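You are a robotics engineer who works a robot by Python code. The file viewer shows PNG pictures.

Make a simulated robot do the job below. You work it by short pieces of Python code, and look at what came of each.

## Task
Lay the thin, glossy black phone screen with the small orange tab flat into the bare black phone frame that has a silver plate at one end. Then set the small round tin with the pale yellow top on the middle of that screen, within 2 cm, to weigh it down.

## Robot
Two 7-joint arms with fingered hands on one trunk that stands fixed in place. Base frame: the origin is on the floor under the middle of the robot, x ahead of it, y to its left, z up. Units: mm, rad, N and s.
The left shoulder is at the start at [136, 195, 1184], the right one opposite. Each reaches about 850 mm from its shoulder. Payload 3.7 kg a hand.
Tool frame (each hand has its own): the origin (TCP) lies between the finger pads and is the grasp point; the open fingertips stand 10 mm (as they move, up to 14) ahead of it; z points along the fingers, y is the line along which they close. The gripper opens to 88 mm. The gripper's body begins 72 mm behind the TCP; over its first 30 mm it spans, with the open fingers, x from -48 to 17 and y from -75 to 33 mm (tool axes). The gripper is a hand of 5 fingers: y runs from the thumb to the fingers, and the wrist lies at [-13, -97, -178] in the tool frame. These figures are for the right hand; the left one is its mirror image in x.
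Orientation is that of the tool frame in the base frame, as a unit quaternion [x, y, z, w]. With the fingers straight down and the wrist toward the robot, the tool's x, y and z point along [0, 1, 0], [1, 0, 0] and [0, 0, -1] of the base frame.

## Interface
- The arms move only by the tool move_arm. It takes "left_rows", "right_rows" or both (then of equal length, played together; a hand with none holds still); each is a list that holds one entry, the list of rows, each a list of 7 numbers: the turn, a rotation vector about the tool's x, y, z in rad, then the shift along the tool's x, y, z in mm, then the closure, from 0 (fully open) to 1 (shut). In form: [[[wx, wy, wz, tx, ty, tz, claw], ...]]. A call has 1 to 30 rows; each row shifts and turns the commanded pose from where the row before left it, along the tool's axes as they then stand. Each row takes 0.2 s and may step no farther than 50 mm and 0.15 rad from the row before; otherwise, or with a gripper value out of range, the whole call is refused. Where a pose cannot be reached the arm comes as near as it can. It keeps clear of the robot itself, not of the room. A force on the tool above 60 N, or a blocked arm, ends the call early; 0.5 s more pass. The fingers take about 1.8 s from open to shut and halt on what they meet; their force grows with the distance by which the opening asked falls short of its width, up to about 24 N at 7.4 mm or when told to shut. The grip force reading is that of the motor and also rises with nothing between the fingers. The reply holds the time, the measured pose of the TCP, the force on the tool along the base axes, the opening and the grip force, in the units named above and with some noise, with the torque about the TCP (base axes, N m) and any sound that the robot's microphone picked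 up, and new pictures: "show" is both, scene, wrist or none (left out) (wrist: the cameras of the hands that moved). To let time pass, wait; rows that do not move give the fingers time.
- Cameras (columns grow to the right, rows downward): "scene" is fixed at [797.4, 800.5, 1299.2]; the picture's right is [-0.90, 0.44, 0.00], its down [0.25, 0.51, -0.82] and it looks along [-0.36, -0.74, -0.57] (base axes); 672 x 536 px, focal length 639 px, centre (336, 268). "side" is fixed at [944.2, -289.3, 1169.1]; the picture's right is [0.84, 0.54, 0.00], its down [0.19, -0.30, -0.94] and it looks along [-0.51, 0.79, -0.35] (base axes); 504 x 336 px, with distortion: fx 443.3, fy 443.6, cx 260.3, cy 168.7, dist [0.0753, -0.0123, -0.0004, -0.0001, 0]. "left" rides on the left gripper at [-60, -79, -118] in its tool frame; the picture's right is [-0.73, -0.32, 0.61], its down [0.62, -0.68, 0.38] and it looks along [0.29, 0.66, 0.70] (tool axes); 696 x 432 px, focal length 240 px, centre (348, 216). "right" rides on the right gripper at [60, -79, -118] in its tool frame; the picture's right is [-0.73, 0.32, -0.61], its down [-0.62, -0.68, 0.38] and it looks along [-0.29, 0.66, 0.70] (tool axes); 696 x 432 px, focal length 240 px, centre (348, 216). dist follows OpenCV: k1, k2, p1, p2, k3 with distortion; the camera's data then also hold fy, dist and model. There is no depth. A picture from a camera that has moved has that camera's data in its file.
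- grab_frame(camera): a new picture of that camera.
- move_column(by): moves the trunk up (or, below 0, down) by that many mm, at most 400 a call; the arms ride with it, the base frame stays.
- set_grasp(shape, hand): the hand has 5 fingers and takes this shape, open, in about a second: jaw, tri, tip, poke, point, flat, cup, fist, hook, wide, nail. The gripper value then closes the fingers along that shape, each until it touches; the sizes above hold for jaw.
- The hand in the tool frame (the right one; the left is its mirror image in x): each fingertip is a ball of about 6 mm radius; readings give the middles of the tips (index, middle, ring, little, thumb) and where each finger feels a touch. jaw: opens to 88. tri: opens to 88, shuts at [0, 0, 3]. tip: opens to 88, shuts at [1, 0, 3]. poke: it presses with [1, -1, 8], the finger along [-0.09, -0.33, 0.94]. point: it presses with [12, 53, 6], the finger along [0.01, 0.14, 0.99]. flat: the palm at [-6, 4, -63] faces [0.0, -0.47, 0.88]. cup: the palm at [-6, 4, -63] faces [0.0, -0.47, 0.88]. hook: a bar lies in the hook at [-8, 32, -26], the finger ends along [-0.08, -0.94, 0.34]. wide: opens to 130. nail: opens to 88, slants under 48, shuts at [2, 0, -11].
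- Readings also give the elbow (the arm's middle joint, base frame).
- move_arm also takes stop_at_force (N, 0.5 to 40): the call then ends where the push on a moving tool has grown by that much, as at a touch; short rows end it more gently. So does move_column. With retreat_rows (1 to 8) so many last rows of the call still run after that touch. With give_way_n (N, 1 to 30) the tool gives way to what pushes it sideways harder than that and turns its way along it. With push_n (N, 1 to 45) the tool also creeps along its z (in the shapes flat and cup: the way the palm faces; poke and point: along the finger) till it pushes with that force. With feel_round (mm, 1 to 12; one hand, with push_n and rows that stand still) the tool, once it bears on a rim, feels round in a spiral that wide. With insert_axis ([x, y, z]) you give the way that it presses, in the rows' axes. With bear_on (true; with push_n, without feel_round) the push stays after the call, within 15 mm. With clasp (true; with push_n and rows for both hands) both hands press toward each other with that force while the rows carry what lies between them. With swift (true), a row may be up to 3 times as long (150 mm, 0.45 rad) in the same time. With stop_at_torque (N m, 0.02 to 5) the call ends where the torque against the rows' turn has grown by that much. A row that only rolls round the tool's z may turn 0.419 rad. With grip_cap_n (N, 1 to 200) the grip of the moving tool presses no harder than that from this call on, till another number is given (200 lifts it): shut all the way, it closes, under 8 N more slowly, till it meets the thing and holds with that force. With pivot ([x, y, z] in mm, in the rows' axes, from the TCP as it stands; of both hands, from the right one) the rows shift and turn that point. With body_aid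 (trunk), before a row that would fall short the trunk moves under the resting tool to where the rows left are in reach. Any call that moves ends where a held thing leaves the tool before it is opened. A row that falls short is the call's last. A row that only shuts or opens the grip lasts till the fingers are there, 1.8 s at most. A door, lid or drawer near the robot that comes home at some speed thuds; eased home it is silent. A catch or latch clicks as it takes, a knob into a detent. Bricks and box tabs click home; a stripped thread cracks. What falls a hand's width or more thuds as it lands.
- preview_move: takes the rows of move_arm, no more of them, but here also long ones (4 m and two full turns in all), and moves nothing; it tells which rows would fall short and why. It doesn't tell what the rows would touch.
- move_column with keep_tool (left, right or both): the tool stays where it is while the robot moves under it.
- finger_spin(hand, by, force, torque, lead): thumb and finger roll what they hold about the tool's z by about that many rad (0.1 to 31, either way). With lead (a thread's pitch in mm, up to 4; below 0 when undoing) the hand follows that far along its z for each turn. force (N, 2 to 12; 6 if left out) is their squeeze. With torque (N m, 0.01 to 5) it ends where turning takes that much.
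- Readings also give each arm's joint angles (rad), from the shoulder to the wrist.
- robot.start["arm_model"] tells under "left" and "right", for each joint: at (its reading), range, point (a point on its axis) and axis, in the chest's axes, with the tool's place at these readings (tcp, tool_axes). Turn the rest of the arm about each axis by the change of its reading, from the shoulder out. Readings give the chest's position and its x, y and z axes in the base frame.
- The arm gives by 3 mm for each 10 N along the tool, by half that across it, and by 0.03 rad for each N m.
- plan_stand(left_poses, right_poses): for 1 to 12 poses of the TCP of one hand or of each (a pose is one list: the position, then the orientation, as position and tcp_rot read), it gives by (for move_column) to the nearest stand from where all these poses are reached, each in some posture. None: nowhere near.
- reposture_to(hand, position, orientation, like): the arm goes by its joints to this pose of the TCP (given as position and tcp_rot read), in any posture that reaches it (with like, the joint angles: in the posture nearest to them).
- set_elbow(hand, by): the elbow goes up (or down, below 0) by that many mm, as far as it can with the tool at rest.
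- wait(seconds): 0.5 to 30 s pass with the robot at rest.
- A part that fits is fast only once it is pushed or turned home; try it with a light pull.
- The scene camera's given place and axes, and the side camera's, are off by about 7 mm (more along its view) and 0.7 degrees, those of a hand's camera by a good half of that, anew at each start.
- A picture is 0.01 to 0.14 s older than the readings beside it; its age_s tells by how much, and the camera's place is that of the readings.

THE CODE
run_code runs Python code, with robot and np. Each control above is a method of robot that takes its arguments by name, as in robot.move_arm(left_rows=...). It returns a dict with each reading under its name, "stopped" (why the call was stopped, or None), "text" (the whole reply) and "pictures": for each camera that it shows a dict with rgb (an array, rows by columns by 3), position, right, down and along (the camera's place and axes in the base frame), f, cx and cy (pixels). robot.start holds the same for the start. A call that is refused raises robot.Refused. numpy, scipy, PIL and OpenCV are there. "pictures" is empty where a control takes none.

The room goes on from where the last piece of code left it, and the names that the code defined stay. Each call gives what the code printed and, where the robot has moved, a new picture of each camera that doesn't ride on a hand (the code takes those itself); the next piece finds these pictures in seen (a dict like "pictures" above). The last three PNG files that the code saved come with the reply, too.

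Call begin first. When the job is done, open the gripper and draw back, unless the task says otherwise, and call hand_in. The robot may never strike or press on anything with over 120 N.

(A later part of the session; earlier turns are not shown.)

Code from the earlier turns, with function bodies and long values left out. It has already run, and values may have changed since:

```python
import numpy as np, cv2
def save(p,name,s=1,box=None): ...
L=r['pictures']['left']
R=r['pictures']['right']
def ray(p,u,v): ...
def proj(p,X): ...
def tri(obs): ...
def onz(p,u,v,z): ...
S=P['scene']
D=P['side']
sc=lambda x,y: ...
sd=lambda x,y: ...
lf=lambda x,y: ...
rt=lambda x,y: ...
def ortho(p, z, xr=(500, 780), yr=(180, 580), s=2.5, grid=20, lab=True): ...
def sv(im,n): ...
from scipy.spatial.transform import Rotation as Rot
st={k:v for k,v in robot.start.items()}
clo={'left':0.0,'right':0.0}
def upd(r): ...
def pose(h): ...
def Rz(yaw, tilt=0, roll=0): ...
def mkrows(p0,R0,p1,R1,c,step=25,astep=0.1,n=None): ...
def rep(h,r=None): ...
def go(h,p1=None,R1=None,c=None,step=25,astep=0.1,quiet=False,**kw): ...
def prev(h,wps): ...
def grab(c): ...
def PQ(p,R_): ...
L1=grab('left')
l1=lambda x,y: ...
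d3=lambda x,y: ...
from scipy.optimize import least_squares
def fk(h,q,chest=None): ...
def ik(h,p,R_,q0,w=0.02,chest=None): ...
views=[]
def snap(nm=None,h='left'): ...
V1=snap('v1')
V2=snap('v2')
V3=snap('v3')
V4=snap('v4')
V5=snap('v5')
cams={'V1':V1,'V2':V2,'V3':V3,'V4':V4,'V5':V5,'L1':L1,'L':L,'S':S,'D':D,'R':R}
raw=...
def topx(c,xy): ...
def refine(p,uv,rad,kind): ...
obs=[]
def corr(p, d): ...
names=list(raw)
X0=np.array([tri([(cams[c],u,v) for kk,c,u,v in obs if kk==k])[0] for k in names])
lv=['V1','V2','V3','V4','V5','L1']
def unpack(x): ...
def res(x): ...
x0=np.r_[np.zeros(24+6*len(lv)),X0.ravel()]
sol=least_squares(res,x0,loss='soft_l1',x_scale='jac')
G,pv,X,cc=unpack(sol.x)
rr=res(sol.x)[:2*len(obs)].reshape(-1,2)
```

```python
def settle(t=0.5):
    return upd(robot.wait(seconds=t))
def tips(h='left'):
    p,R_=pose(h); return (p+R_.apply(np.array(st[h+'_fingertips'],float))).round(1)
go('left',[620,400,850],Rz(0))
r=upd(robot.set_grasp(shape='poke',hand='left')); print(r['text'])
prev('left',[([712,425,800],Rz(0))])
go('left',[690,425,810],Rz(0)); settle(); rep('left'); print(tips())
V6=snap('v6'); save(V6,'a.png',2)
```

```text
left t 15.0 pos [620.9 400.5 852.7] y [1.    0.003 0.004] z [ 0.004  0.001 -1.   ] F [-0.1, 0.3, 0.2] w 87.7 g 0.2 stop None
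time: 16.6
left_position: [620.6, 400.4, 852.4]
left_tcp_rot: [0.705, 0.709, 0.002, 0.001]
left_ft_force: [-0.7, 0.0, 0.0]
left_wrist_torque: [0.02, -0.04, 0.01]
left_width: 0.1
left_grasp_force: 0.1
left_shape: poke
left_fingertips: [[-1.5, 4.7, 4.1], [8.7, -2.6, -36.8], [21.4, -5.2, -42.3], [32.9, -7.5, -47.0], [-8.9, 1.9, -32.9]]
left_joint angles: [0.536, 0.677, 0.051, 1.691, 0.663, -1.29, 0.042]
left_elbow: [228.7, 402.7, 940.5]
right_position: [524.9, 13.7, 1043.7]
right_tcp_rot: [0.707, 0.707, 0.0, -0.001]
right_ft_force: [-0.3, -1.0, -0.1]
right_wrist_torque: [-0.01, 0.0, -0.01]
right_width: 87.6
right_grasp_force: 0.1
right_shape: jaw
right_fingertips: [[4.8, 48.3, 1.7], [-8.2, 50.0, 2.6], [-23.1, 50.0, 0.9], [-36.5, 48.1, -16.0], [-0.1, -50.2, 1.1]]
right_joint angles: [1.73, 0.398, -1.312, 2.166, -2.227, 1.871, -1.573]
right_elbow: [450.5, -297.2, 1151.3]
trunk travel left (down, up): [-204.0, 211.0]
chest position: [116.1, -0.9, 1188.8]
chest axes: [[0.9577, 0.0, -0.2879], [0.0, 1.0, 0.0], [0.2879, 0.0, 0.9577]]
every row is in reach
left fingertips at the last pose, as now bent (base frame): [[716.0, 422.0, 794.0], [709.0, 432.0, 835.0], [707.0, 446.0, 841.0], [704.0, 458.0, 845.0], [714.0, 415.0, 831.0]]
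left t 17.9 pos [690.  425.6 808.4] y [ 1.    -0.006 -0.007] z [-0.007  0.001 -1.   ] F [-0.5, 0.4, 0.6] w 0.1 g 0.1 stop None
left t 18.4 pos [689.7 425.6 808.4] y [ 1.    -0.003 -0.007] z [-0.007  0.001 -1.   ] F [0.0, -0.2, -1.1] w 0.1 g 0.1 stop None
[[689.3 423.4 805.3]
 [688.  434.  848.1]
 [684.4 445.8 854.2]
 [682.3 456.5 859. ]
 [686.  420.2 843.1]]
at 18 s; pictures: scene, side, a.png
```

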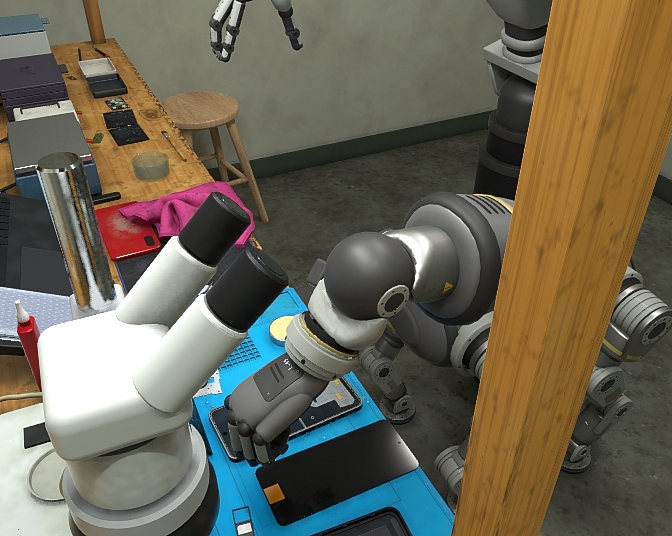

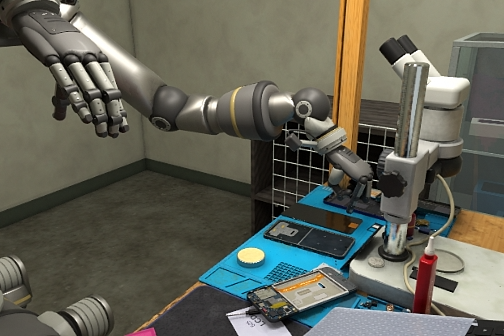

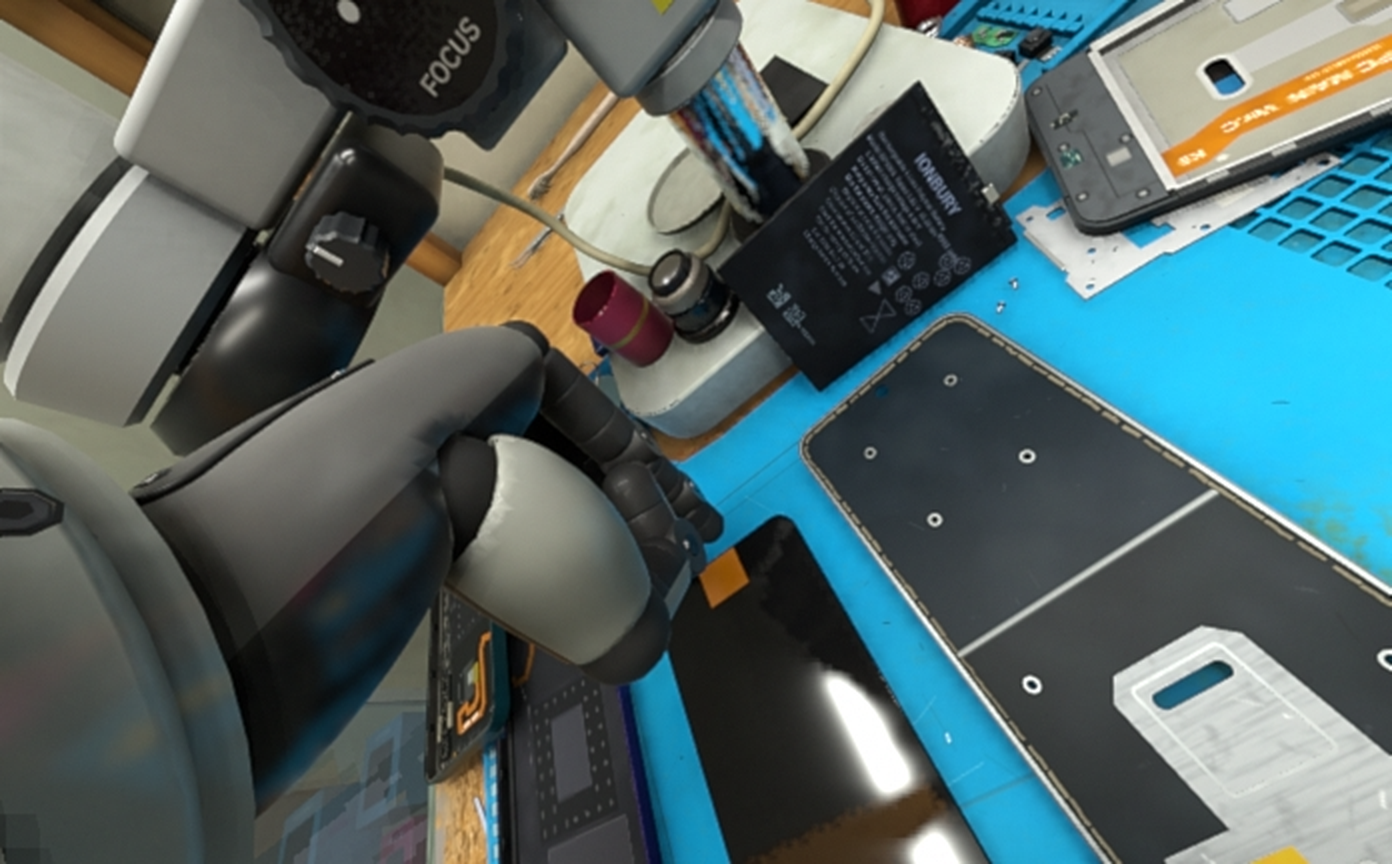

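```python
def rel(h,d,rv=(0,0,0),n=1,c=None,still=0,**kw):
    # d, rv in base axes
    p0,R0=pose(h)
    if c is not None: clo[h]=c
    rows=mkrows(p0,R0,p0+np.array(d,float),Rot.from_rotvec(rv)*R0,clo[h],n=n)+[[0,0,0,0,0,0,clo[h]]]*still
    return upd(robot.move_arm(**{h+'_rows':[rows]},**kw))
def probe(zstart,zmin,step=0.7,fmax=3):
    log=[]
    settle(1.0);f0=st['left_ft_force'][2]
    while pose('left')[0][2]>zmin and len(log)<25:
        rel('left',[0,0,-step],still=3); F=st['left_ft_force']
        log.append((pose('left')[0].copy(),F,tips()[0]));print(log[-1],st['left_fingertips'][0])
        if F[2]-f0>fmax:break
    return log
go('left',[670,492,800],Rz(0))
go('left',[670,492,783],Rz(0),step=5,stop_at_force=3)
lg=probe(783,770)
print(st['text'])
```

```text
left t 19.4 pos [670.5 490.6 800.3] y [ 1.    -0.003 -0.001] z [-0.001 -0.001 -1.   ] F [-0.5, 0.2, 0.5] w 0.1 g 0.0 stop None
left t 20.5 pos [670.1 492.6 781. ] y [ 1.    -0.003 -0.001] z [-0.001 -0.001 -1.   ] F [-0.2, 0.0, -0.1] w 0.1 g 0.1 stop None
(array([670.2, 492.5, 781.5]), [-0.4, -1.0, -0.2], array([669.8, 490.3, 778.4])) [-2.2, -0.4, 3.1]
(array([669.9, 492.2, 780.8]), [0.2, 0.1, -0.4], array([669.5, 490. , 777.7])) [-2.2, -0.4, 3.1]
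(array([669.9, 492.2, 780.8]), [-0.2, -0.2, -1.0], array([669.5, 490. , 777.7])) [-2.2, -0.4, 3.1]
(array([667.9, 493. , 780.7]), [0.2, -0.6, 0.6], array([667.5, 490.8, 777.6])) [-2.2, -0.4, 3.1]
(array([669.6, 491.9, 779. ]), [-0.5, -0.5, -0.2], array([669.2, 489.7, 775.9])) [-2.2, -0.4, 3.1]
(array([669.6, 492.3, 777.6]), [-0.5, -0.2, 0.2], array([669.2, 490.1, 774.5])) [-2.2, -0.4, 3.1]
(array([669.6, 491.5, 776.4]), [0.4, -0.5, -0.1], array([669.2, 489.3, 773.3])) [-2.2, -0.4, 3.1]
(array([669.8, 492. , 776. ]), [0.6, -0.5, 0.3], array([669.4, 489.8, 772.9])) [-2.2, -0.4, 3.1]
(array([668.7, 491.3, 775.7]), [-1.2, 0.4, 0.5], array([668.3, 489.1, 772.6])) [-2.2, -0.4, 3.1]
(array([668.9, 493. , 775.8]), [-0.1, 0.0, -0.2], array([668.5, 490.8, 772.7])) [-2.2, -0.4, 3.1]
(array([669.2, 491.7, 774.9]), [-0.6, 0.2, 0.2], array([668.8, 489.5, 771.8])) [-2.2, -0.4, 3.1]
(array([669.1, 491.7, 774.9]), [0.0, -0.1, -0.2], array([668.7, 489.5, 771.8])) [-2.2, -0.4, 3.1]
(array([668.9, 492.2, 773.4]), [0.9, 0.6, -1.0], array([668.5, 490. , 770.3])) [-2.2, -0.4, 3.1]
(array([668. , 492.4, 772.2]), [-1.3, -0.1, -0.5], array([667.6, 490.2, 769.1])) [-2.2, -0.4, 3.1]
(array([669.4, 491.8, 771.8]), [0.1, -0.3, 0.6], array([668. , 489.8, 770.1])) [-2.0, -1.4, 1.7]
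(array([669.2, 491.5, 771.6]), [-0.3, -0.3, 3.0], array([667.8, 489.5, 769.9])) [-2.0, -1.4, 1.7]
time: 36.7
left_position: [669.2, 491.5, 771.6]
left_tcp_rot: [0.706, 0.708, 0.0, 0.001]
left_ft_force: [-0.3, -0.3, 3.0]
left_mean force: [-0.17, 0.17, 2.53]
left_wrist_torque: [0.0, -0.01, 0.01]
left_width: 0.1
left_grasp_force: 0.0
left_shape: poke
left_fingertips: [[-2.0, -1.4, 1.7], [8.5, -2.0, -39.7], [20.2, -5.7, -45.7], [31.0, -7.8, -50.5], [-5.4, -3.9, -34.7]]
left_touch: [[-3.6, 2.1, 8.0], -, -, -, -]
left_joint angles: [0.768, 0.656, -0.014, 1.045, 0.794, -0.993, -0.356]
left_elbow: [281.3, 396.9, 963.3]
right_position: [524.7, 13.5, 1043.6]
right_tcp_rot: [0.707, 0.707, 0.0, -0.001]
right_ft_force: [-0.1, -0.1, -0.5]
right_mean force: [-0.01, -0.02, 0.01]
right_wrist_torque: [0.03, 0.0, 0.01]
right_width: 87.6
right_grasp_force: 0.1
right_shape: jaw
right_fingertips: [[4.8, 48.3, 1.7], [-8.2, 50.0, 2.6], [-23.1, 50.0, 0.9], [-36.5, 48.1, -16.0], [-0.1, -50.2, 1.1]]
right_joint angles: [1.728, 0.4, -1.312, 2.166, -2.227, 1.871, -1.573]
right_elbow: [450.5, -297.2, 1151.3]
left joints allow a turn about the tool's z of: [0.698, -1.92]
trunk travel left (down, up): [-204.0, 211.0]
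chest position: [115.9, -1.0, 1188.8]
chest axes: [[0.9577, 0.0, -0.2877], [0.0, 1.0, 0.0001], [0.2877, -0.0001, 0.9577]]
at 37 s; pictures: scene, side
```

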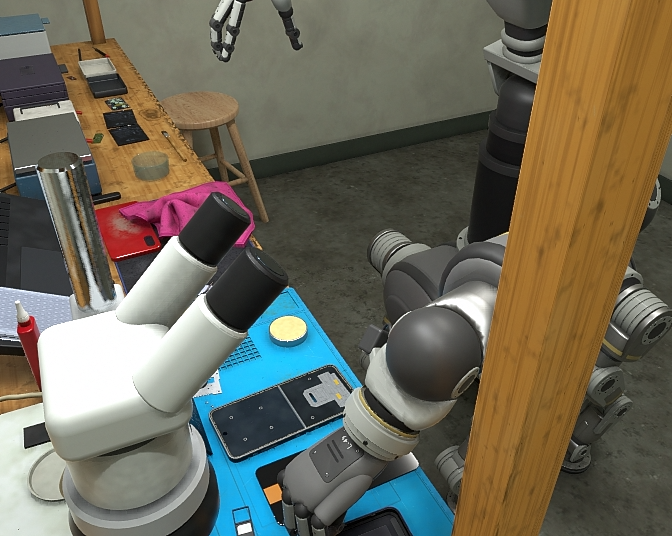

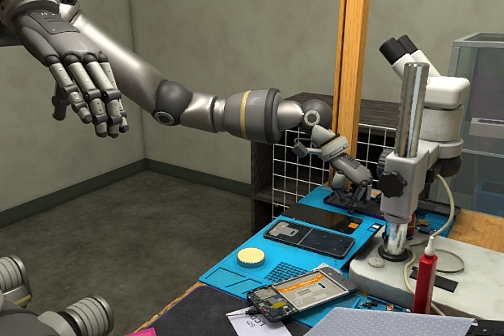

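```python
rel('left',[0,0,15],n=2)
go('left',[676,448,786],Rz(0))
go('left',[676,448,777],Rz(0),step=4,stop_at_force=3)
def probe(zmin,step=0.7,fmax=2.5):
    log=[]
    while pose('left')[0][2]>zmin and len(log)<25:
        rel('left',[0,0,-step],still=3); F=st['left_mean force']
        print(pose('left')[0],F,tips()[0],st['left_fingertips'][0],st.get('left_touch') if 'left_touch:' in st['text'] else '')
        if F[2]>fmax:break
probe(769)
```

```text
left t 38.4 pos [677.1 447.9 786.8] y [1.    0.    0.001] z [ 0.001 -0.001 -1.   ] F [-0.4, -0.3, 0.7] w 0.1 g 0.1 stop None
left t 39.4 pos [675.1 447.6 777.6] y [ 1.    -0.003 -0.001] z [-0.001 -0.001 -1.   ] F [0.2, -0.2, -0.5] w 0.1 g 0.0 stop None
[676.1 447.4 776.2] [0.35, -0.15, 0.01] [675.6 445.4 772.9] [-2.0, -0.5, 3.3] 
[675.5 448.9 776.3] [-0.14, 0.2, -0.01] [675.  446.9 773. ] [-2.0, -0.5, 3.3] 
[676.2 448.8 776.2] [-0.22, 0.09, -0.07] [675.7 446.8 772.9] [-2.0, -0.5, 3.3] 
[677.1 448.1 774.1] [0.08, 0.12, -0.29] [676.6 446.1 770.8] [-2.0, -0.5, 3.3] 
[676.6 448.4 773.7] [0.14, -0.14, -0.05] [676.1 446.4 770.4] [-2.0, -0.5, 3.3] 
[675.9 448.  773.8] [-0.03, -0.06, 1.54] [676.  446.1 772.5] [-1.9, 0.1, 1.3] [[-5.0, 2.8, 8.9], None, None, None, None]
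[675.9 448.2 774. ] [-0.24, 0.29, 3.06] [676.2 446.1 770.5] [-2.1, 0.3, 3.5] [[-4.0, 2.6, 8.8], None, None, None, None]
at 46 s; pictures: scene, side
```

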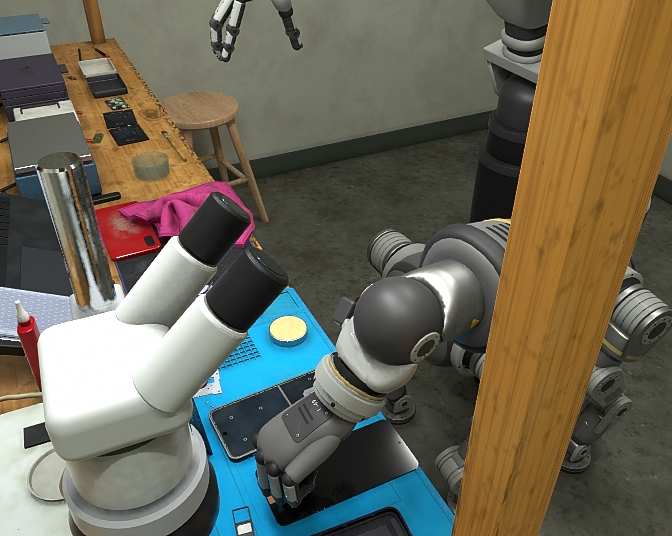

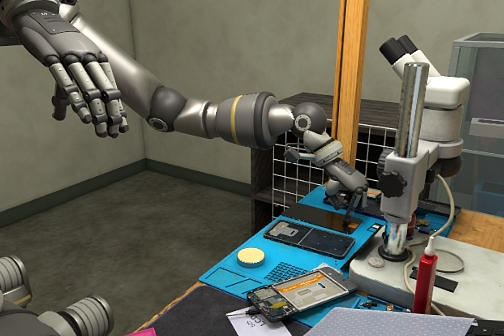

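```python
r=rel('left',[-15,0,0],n=5,push_n=3); rep('left'); print(st['left_ft_force'],st.get('left_touch'))
def scene():
    p=robot.grab_frame(camera='scene')['pictures']['scene']; return corr(p,G['S'])
def side():
    p=robot.grab_frame(camera='side')['pictures']['side']; return corr(p,G['D'])
def hand(nm=None):
    return corr(snap(nm),G['left'])
s=scene();h=hand()
sv(np.hstack([ortho(s,769,(480,730),(380,510),4,10),ortho(h,769,(480,730),(380,510),4,10)]),'a.png')
```

```text
left t 47.2 pos [661.6 447.5 774.5] y [ 1.    -0.003 -0.001] z [-0.001 -0.001 -1.   ] F [-0.6, 0.3, 1.3] w 0.1 g 0.2 stop None
[-0.6, 0.3, 1.3] [[-3.9, 3.9, 9.4], None, None, None, None]
at 47 s; pictures: scene, side, a.png
```

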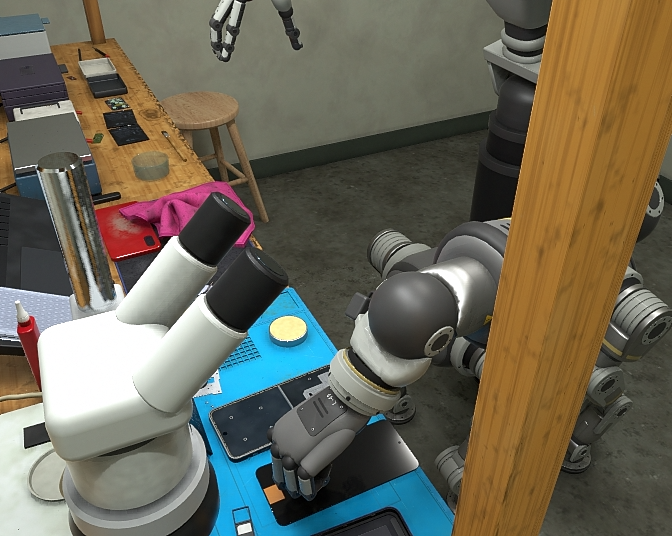

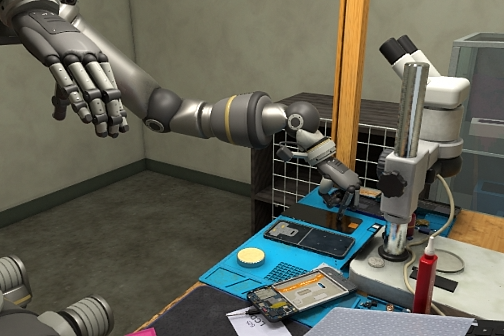

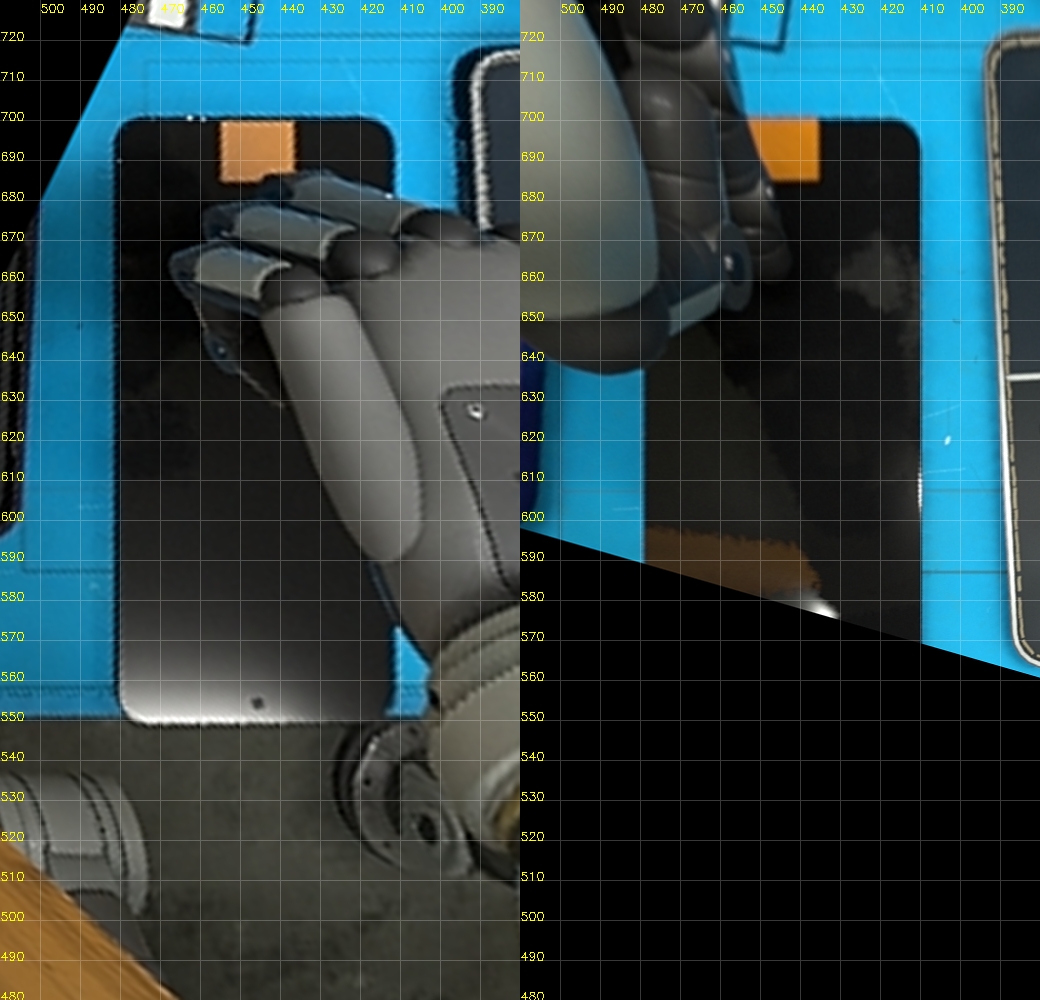

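```python
r=rel('left',[0,0,0],n=1,still=8,push_n=6); rep('left'); print(st['left_mean force'])
for i in range(3):
    r=rel('left',[-4,0,0],n=4,push_n=6); rep('left'); print(st.get('left_touch'))
s=scene();h=hand()
sv(np.hstack([ortho(s,769,(480,730),(380,510),4,10),ortho(h,769,(480,730),(380,510),4,10)]),'a.png')
```

```text
left t 49.2 pos [661.5 447.9 773.1] y [ 1.    -0.003  0.007] z [ 0.007 -0.004 -1.   ] F [1.7, -0.6, 5.3] w 0.1 g 0.0 stop None
[0.92, -0.99, 5.28]
left t 50.2 pos [658.3 448.4 774.3] y [ 1.    -0.003  0.01 ] z [ 0.01  -0.004 -1.   ] F [2.2, -2.0, 7.2] w 0.1 g 0.1 stop None
[[-3.7, 6.5, 8.9], None, None, None, None]
left t 51.4 pos [653.7 448.1 774.2] y [ 1.    -0.003  0.008] z [ 0.008 -0.003 -1.   ] F [1.8, -0.6, 4.2] w 0.1 g 0.1 stop None
[[-3.7, 8.7, 9.1], None, None, None, None]
left t 52.5 pos [647.4 447.5 774.6] y [ 1.    -0.003  0.01 ] z [ 0.01  -0.004 -1.   ] F [2.1, -0.2, 7.0] w 0.1 g 0.0 stop None
[[-4.3, 6.7, 9.9], None, None, None, None]
at 53 s; pictures: scene, side, a.png
```

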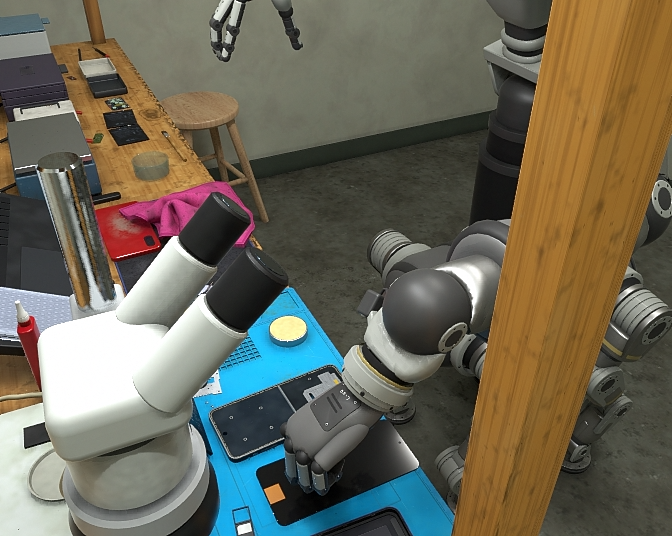

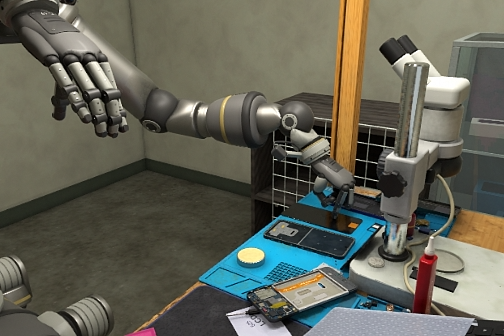

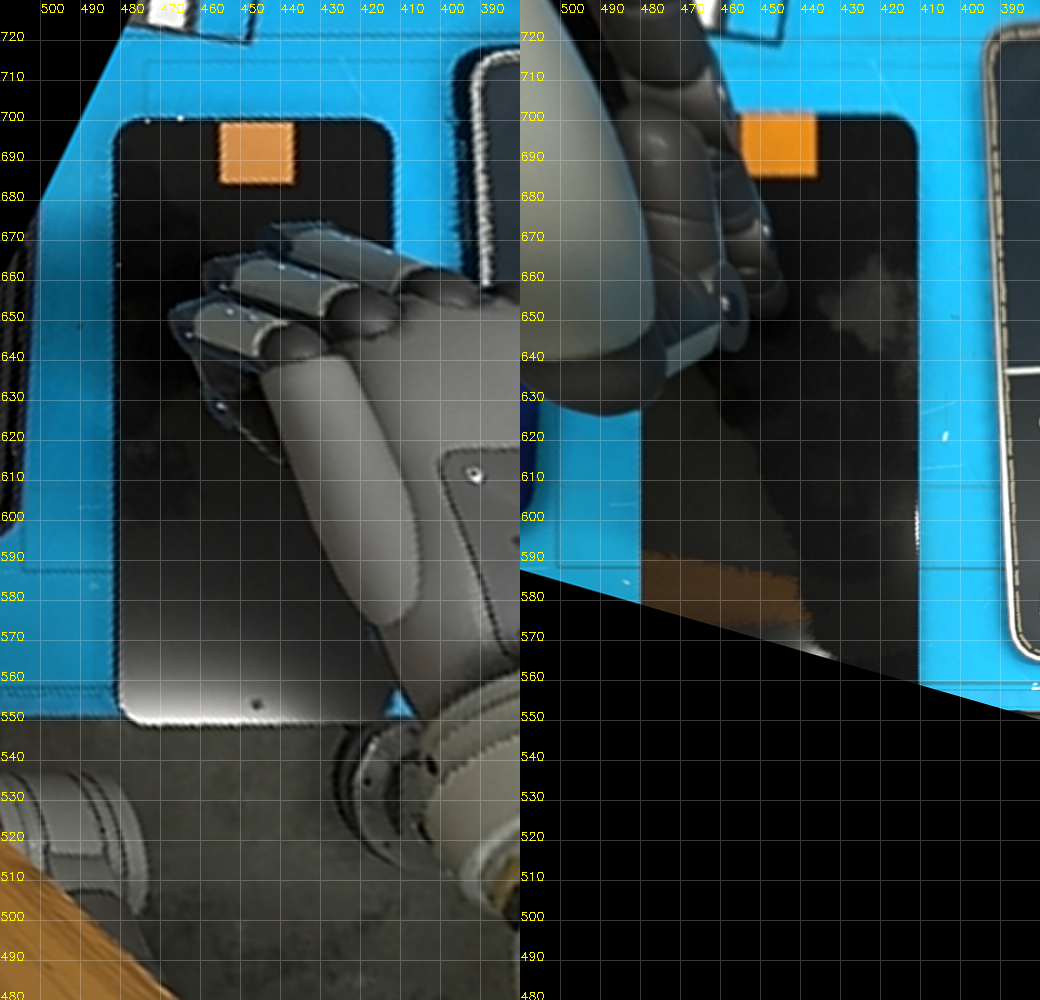

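```python
rel('left',[0,0,40],n=4)
go('left',[620,458,830],Rz(0))
r=upd(robot.set_grasp(shape='point',hand='left')); print(st['left_fingertips'])
print(Rz(0,15).apply([0,0,1]),Rz(0,-15).apply([0,0,1]))
Rt=Rz(0,-15)
def tcp_for(tip,R_,off): return np.array(tip,float)-R_.apply(off)
OFFP=np.array([-12,52.2,0.0])
go('left',tcp_for([676,445.6,800],Rt,OFFP),Rt); print(tips())
h=hand(); save(h,'a.png',2); save(side(),'b.png',4,(200,80,450,300))
```

```text
left t 54.6 pos [621.  458.2 828.2] y [ 1.    -0.003  0.001] z [ 0.001 -0.001 -1.   ] F [0.4, 0.2, 0.7] w 0.1 g 0.0 stop None
[[-11.8, 55.8, -1.7], [7.8, -6.5, -42.8], [20.5, -8.0, -49.6], [31.0, -7.8, -50.5], [-15.8, 29.7, -22.1]]
[-0.25881905  0.         -0.96592583] [ 0.25881905  0.         -0.96592583]
left t 57.2 pos [624.9 457.4 787.7] y [0.967 0.003 0.254] z [ 0.254  0.002 -0.967] F [0.2, 0.3, 0.1] w 80.7 g 0.0 stop None
[[676.5 446.6 801. ]
 [607.1 465.8 833.2]
 [604.1 478.5 835.7]
 [602.6 488.7 839.4]
 [644.2 442.3 815.5]]
at 57 s; pictures: scene, side, a.png, b.png
```

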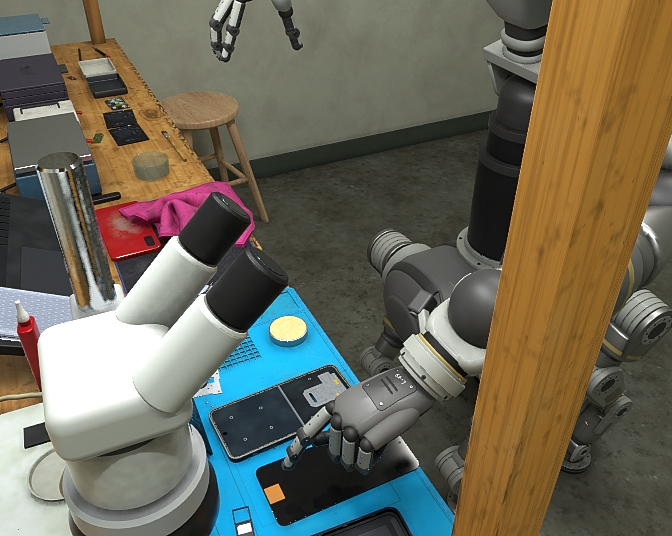

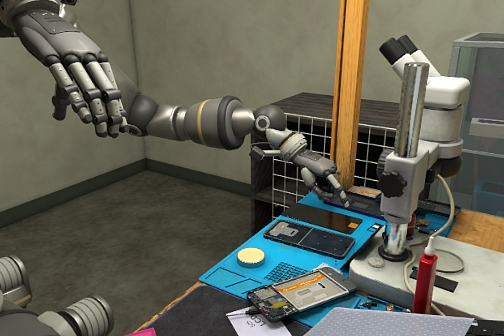

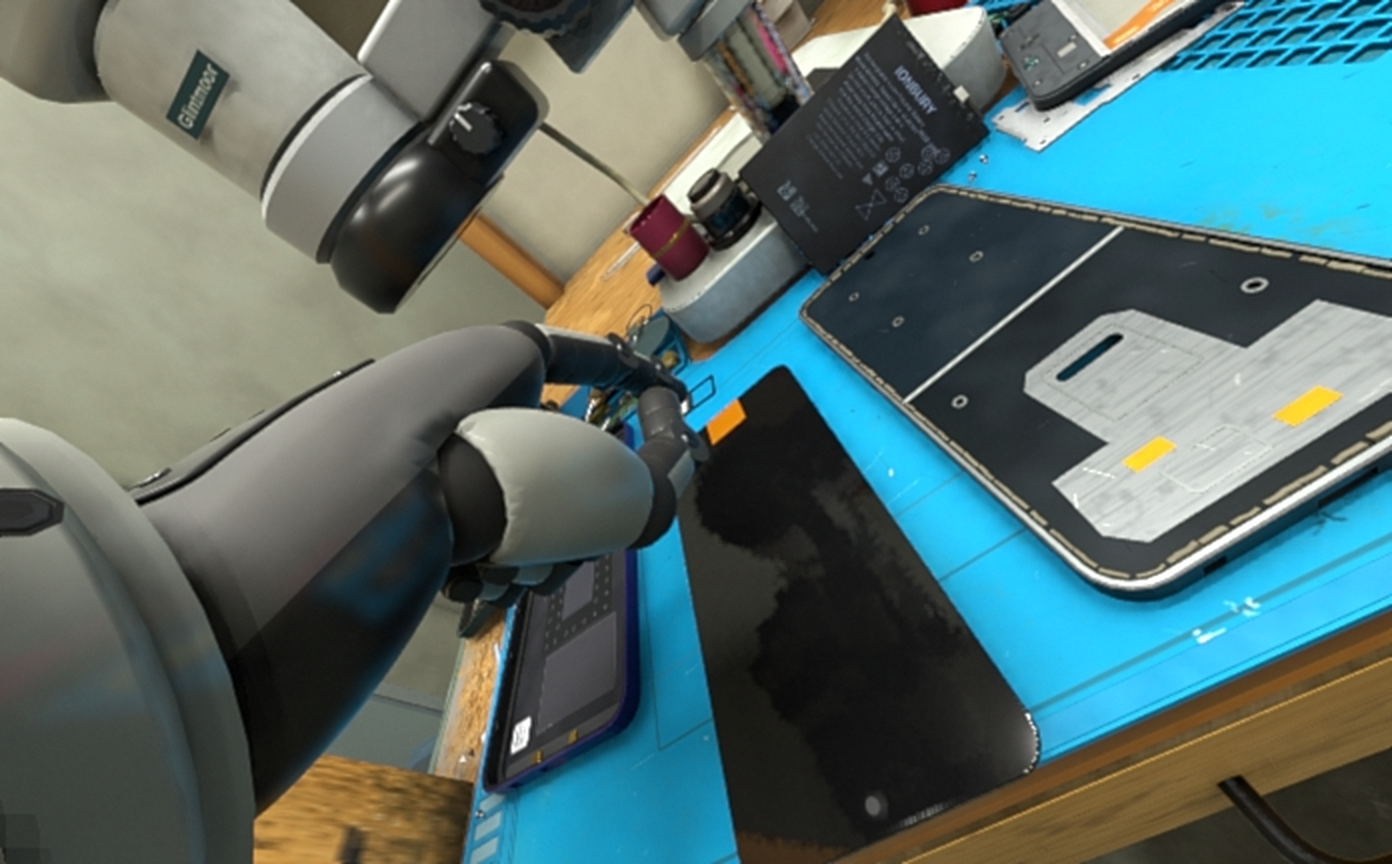

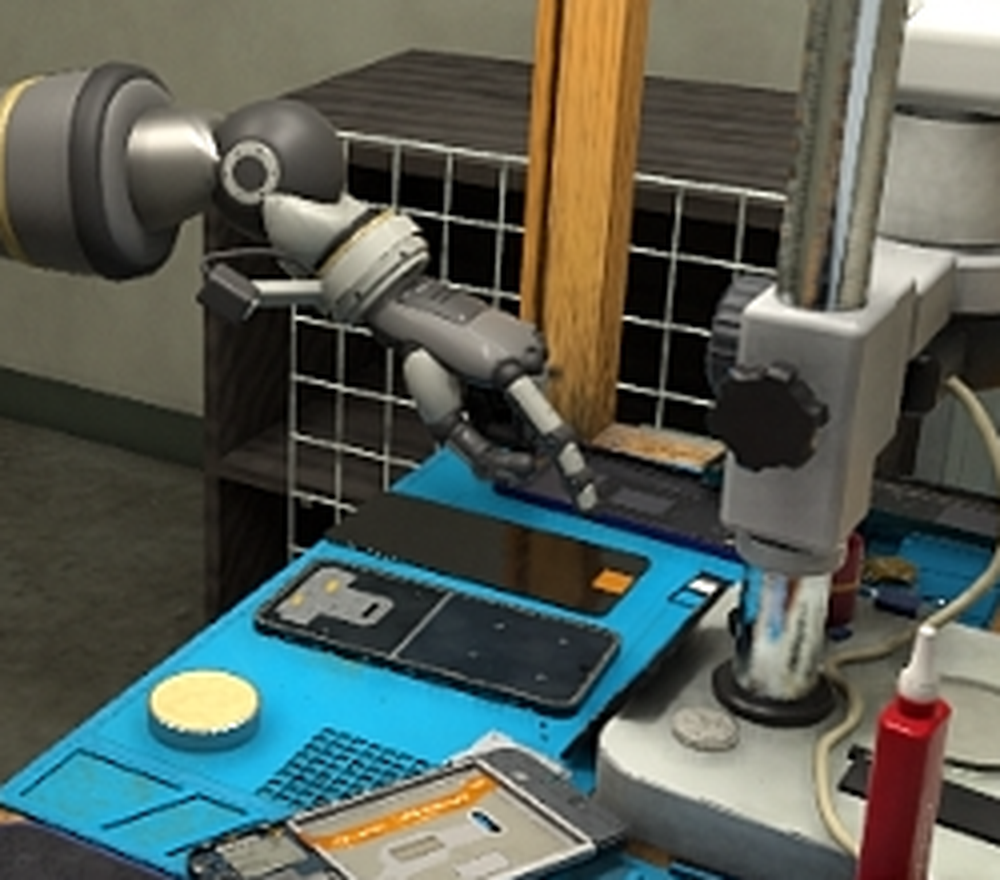

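```python
rel('left',[0,-1,-22],n=4,stop_at_force=3); rep('left'); print(tips())
probe(754,step=1.0,fmax=3)
for i in range(4):
    r=rel('left',[-3,0,0],n=2,still=3); rep('left'); print(st['left_mean force'],st.get('left_touch'))
s=scene();h=hand()
sv(np.hstack([ortho(s,769,(480,730),(380,510),4,10),ortho(h,769,(480,730),(380,510),4,10)]),'a.png')
```

```text
left t 58.6 pos [626.3 453.3 764. ] y [0.968 0.003 0.253] z [ 0.253  0.    -0.968] F [-1.0, -0.7, 0.6] w 80.7 g 0.1 stop None
[[678.  442.5 777.3]
 [608.6 461.8 809.5]
 [605.5 474.5 812. ]
 [604.  484.7 815.7]
 [645.7 438.3 791.8]]
[626.9 454.3 763.9] [0.06, 0.41, -0.02] [678.5 443.5 777.2] [-10.9, 53.3, 0.2] 
[625.1 454.1 761.5] [0.02, -0.09, 0.2] [676.8 443.4 774.7] [-10.9, 53.3, 0.2] 
[626.  455.2 761.1] [-0.17, -0.11, -0.11] [677.7 444.5 774.3] [-10.9, 53.3, 0.2] 
[624.1 455.2 758.3] [0.28, -0.14, -0.29] [675.8 444.5 771.5] [-10.9, 53.3, 0.2] 
[624.2 455.2 758.4] [-0.27, -0.18, 0.34] [675.9 444.5 771.6] [-10.9, 53.3, 0.2] 
[624.  454.1 757.9] [-0.13, -0.1, -0.09] [675.7 443.4 771.1] [-10.9, 53.3, 0.2] 
[623.6 454.9 757.8] [0.0, 0.31, 0.56] [675.2 444.1 771.1] [-10.9, 53.3, 0.2] [[-10.5, 51.0, 5.6], None, None, None, None]
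[623.6 454.9 757.7] [0.36, -0.04, 0.22] [673.7 442.9 770.1] [-12.1, 51.6, 0.7] [[-11.7, 50.7, 4.6], None, None, None, None]
[623.7 454.7 755.1] [-0.19, -0.14, 2.14] [675.1 443.6 769.3] [-11.2, 53.3, -0.5] [[-11.5, 52.9, 4.3], None, None, None, None]
[623.8 453.6 755.3] [-0.73, -0.25, 2.69] [675.2 442.5 769.6] [-11.2, 53.3, -0.5] [[-12.7, 51.9, 4.3], None, None, None, None]
[623.9 453.8 755.5] [-0.64, 0.57, 3.7] [675.8 442.2 769.2] [-11.7, 53.6, 0.3] [[-11.6, 51.3, 4.4], None, None, None, None]
left t 70.5 pos [623.5 453.8 754.5] y [0.965 0.003 0.262] z [ 0.262  0.002 -0.965] F [1.3, 0.3, 4.4] w 0.0 g 0.1 stop None
[1.54, 0.01, 3.62] [[-11.9, 52.8, 2.7], None, None, None, None]
left t 71.6 pos [621.1 453.6 754.3] y [0.965 0.002 0.263] z [ 0.263  0.003 -0.965] F [3.2, 1.0, 3.2] w 80.5 g 0.0 stop None
[2.0, -0.29, 4.03] [[-10.7, 50.5, 4.4], None, None, None, None]
left t 73.1 pos [616.5 454.9 755.9] y [0.964 0.003 0.265] z [ 0.265  0.002 -0.964] F [0.7, -0.2, 4.8] w 0.0 g 0.1 stop None
[1.31, -0.05, 3.86] [[-12.3, 52.1, 3.9], None, None, None, None]
left t 74.3 pos [614.2 454.7 755.1] y [0.965 0.001 0.264] z [ 0.264  0.006 -0.965] F [1.2, -0.7, 3.0] w 80.6 g 0.0 stop None
[1.73, -0.27, 3.02] [[-11.0, 50.5, 3.7], None, None, None, None]
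at 74 s; pictures: scene, side, a.png
```

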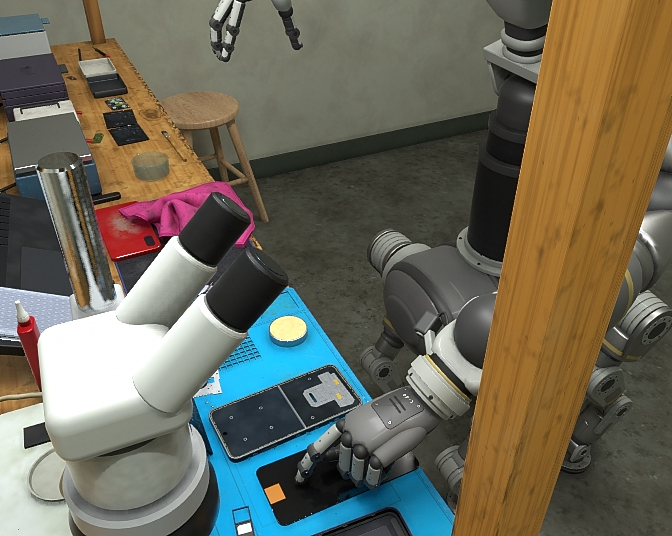

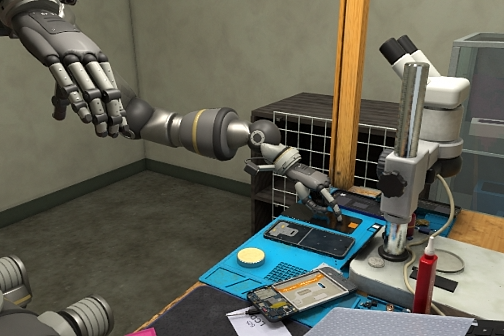

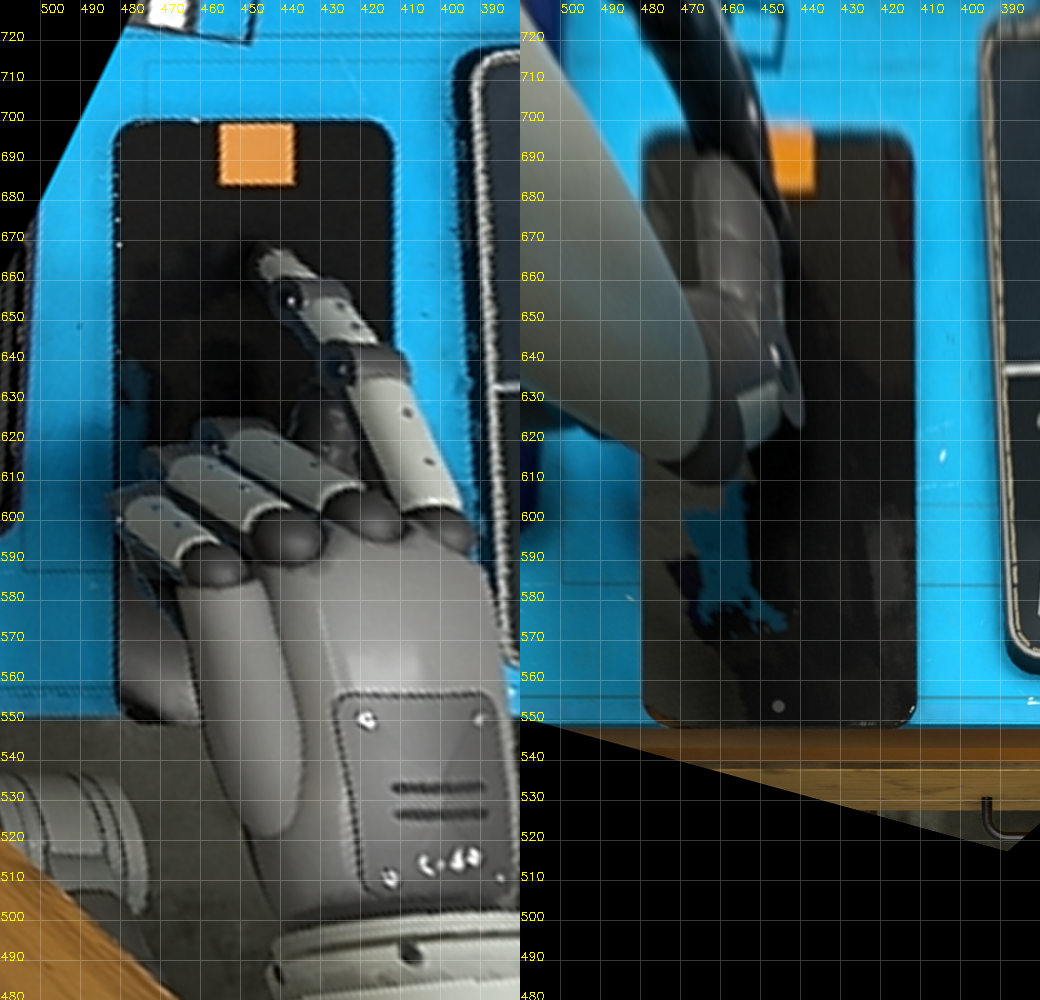

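```python
rel('left',[0,0,25],n=3); rep('left')
print([(i,v['name'],v['tcp'][0]) for i,v in enumerate(views)])
cams['V6']=views[5]; cams['V7']=views[8]; cams['V8']=views[6]
new={'V6':dict(s1=(870,453),s2=(950,380),s3=(935,520),s4=(1027,456),s5=(1032,684),speck=(948,738)),
     'V7':dict(s1=(854,297),s2=(923,230),s3=(897,322),s4=(976,257),s5=(960,402),s6=(1254,286),y1=(1149,454),y2=(1307,405),speck=(891,472))}
for c,d in new.items():
    for k,xy in d.items():
        uv=topx(c,xy)
        if k[0]=='s' and k[1].isdigit():
            uv2=refine(cams[c],uv,9 if k=='s6' else 6,'b')
            if np.hypot(uv2[0]-uv[0],uv2[1]-uv[1])<1.5: uv=uv2
        obs.append((k,c,*uv))
lv=['V1','V2','V3','V4','V5','L1','V6','V7']
def res2(x):
    g,pv,X,cc=unpack(x)
    r=res(x); 
    return np.r_[r,(X[names.index('tab'),2]-765.8)/0.3,(X[names.index('speck'),2]-763.8)/0.3]
x0=np.r_[sol.x[:24],np.zeros(6*len(lv)),X.ravel()]
sol2=least_squares(res2,x0,loss='soft_l1',x_scale='jac')
x0b=sol2.x.copy()
G,pv,X,cc=unpack(sol2.x)
print({k:v.round(4) for k,v in G.items()});print(pv.round(3))
for k,xx in zip(names,X):print(k,xx.round(1))
rr=res(sol2.x)[:2*len(obs)].reshape(-1,2);print('rms',rr.std());print([(o[0],o[1],r.round(1)) for o,r in zip(obs,rr) if np.abs(r).max()>2.5])
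```

```text
left t 75.4 pos [613.3 455.4 777.7] y [ 0.966 -0.001  0.259] z [ 0.259  0.004 -0.966] F [-0.1, 0.3, 0.0] w 80.6 g 0.0 stop None
[(0, 'v1', array([520.5, 378.7, 889.8])), (1, 'v2', array([559.6, 411.4, 861. ])), (2, 'v3', array([620.2, 439.6, 826.6])), (3, 'v4', array([641.9, 348.8, 821.4])), (4, 'v5', array([597.8, 341.5, 825.8])), (5, 'v6', array([689.7, 425.6, 808.4])), (6, None, array([661.6, 447.5, 774.5])), (7, None, array([647.4, 447.5, 774.6])), (8, None, array([624.9, 457.4, 787.7])), (9, None, array([614.2, 454.7, 755.1]))]
{'left': array([ 2.2383e+00, -1.1120e-01,  7.3822e+00, -2.7000e-03,  2.3000e-03,
       -4.0000e-04]), 'S': array([-3.3958e+00,  8.1650e-01, -4.0510e-01, -2.0500e-02, -2.7000e-03,
       -4.1000e-03]), 'D': array([ 7.55900e-01, -9.43600e-01, -1.49907e+01, -0.00000e+00,
        7.40000e-03,  5.20000e-03]), 'R': array([-1.0962e+00,  1.6249e+00, -3.0160e-01, -2.4000e-03,  6.0000e-04,
        1.1000e-03])}
[[ 0.035 -0.007  0.102 -0.    -0.     0.   ]
 [-0.123  0.472  0.831 -0.001 -0.002 -0.   ]
 [ 0.135 -0.029 -0.927  0.     0.001 -0.   ]
 [ 0.347  0.042  0.27  -0.     0.001  0.   ]
 [-0.39  -0.497 -0.155  0.001 -0.001  0.   ]
 [ 0.082  0.074 -0.022 -0.     0.     0.   ]
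 [-0.33  -0.036  0.137 -0.    -0.001 -0.   ]
 [ 0.141 -0.04  -0.366  0.     0.001 -0.   ]]
s1 [696.6 374.5 768.8]
s2 [700.3 340.7 768.7]
s3 [666.7 371.9 768.8]
s4 [667.2 341.9 768.8]
s5 [622.3 378.6 769. ]
s6 [602.2 325.6 768.6]
y1 [583.8 363.7 769.2]
y2 [577.1 343.3 769.1]
tab [692.7 445.6 765.8]
sim [730.3 467.4 765.1]
speck [620.6 404.  763.9]
lab [619.1 573.8 765.4]
dot [554.7 445.8 766.8]
pscrew [592.4 608.3 800.1]
bat1 [764.1 292.9 814.4]
bat2 [765.4 374.5 816.7]
tin [591.4 239.9 773.5]
rms 0.6546708772958195
[('speck', 'V5', array([-3.7, -0.5]))]
at 75 s; pictures: scene, side
```

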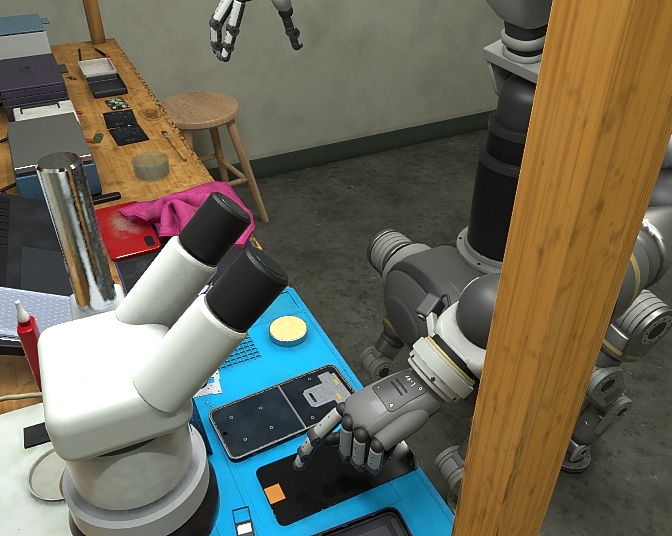

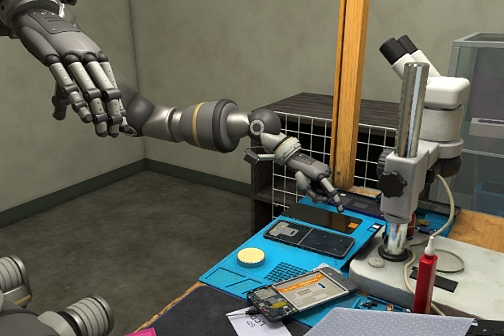

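```python
def goto(p,R_,tol=0.9,n=3,h='left',**kw):
    p=np.array(p,float)
    go(h,p,R_,quiet=True,**kw)
    for i in range(n):
        p0,R0=pose(h)
        if np.linalg.norm(p0-p)<tol and (R0.inv()*R_).magnitude()<0.006:break
        rel(h,p-p0,(R_*R0.inv()).as_rotvec(),n=1,still=1)
    rep(h)
OFFP=np.array([-11.4,52.8,0.0])
Rt=Rz(0,-12)
goto(tcp_for([710.5,445.8,790],Rt,OFFP),Rt)
goto(tcp_for([710.5,445.8,774],Rt,OFFP),Rt,step=6)
print(tcp_for([710.5,445.8,768.5],Rt,OFFP))
s=scene(); sv(ortho(s,765.8,(640,760),(390,500),7,10),'a.png')
```

```text
left t 77.8 pos [657.6 457.1 779.3] y [ 0.979 -0.005  0.204] z [ 0.204 -0.008 -0.979] F [-0.2, -0.6, 0.1] w 80.6 g 0.1 stop None
left t 79.7 pos [658.2 457.5 763.5] y [0.979 0.005 0.205] z [ 0.205 -0.002 -0.979] F [1.5, 0.8, -0.6] w 80.6 g 0.0 stop None
[658.85380668 457.2        757.52226272]
at 80 s; pictures: scene, side, a.png
```

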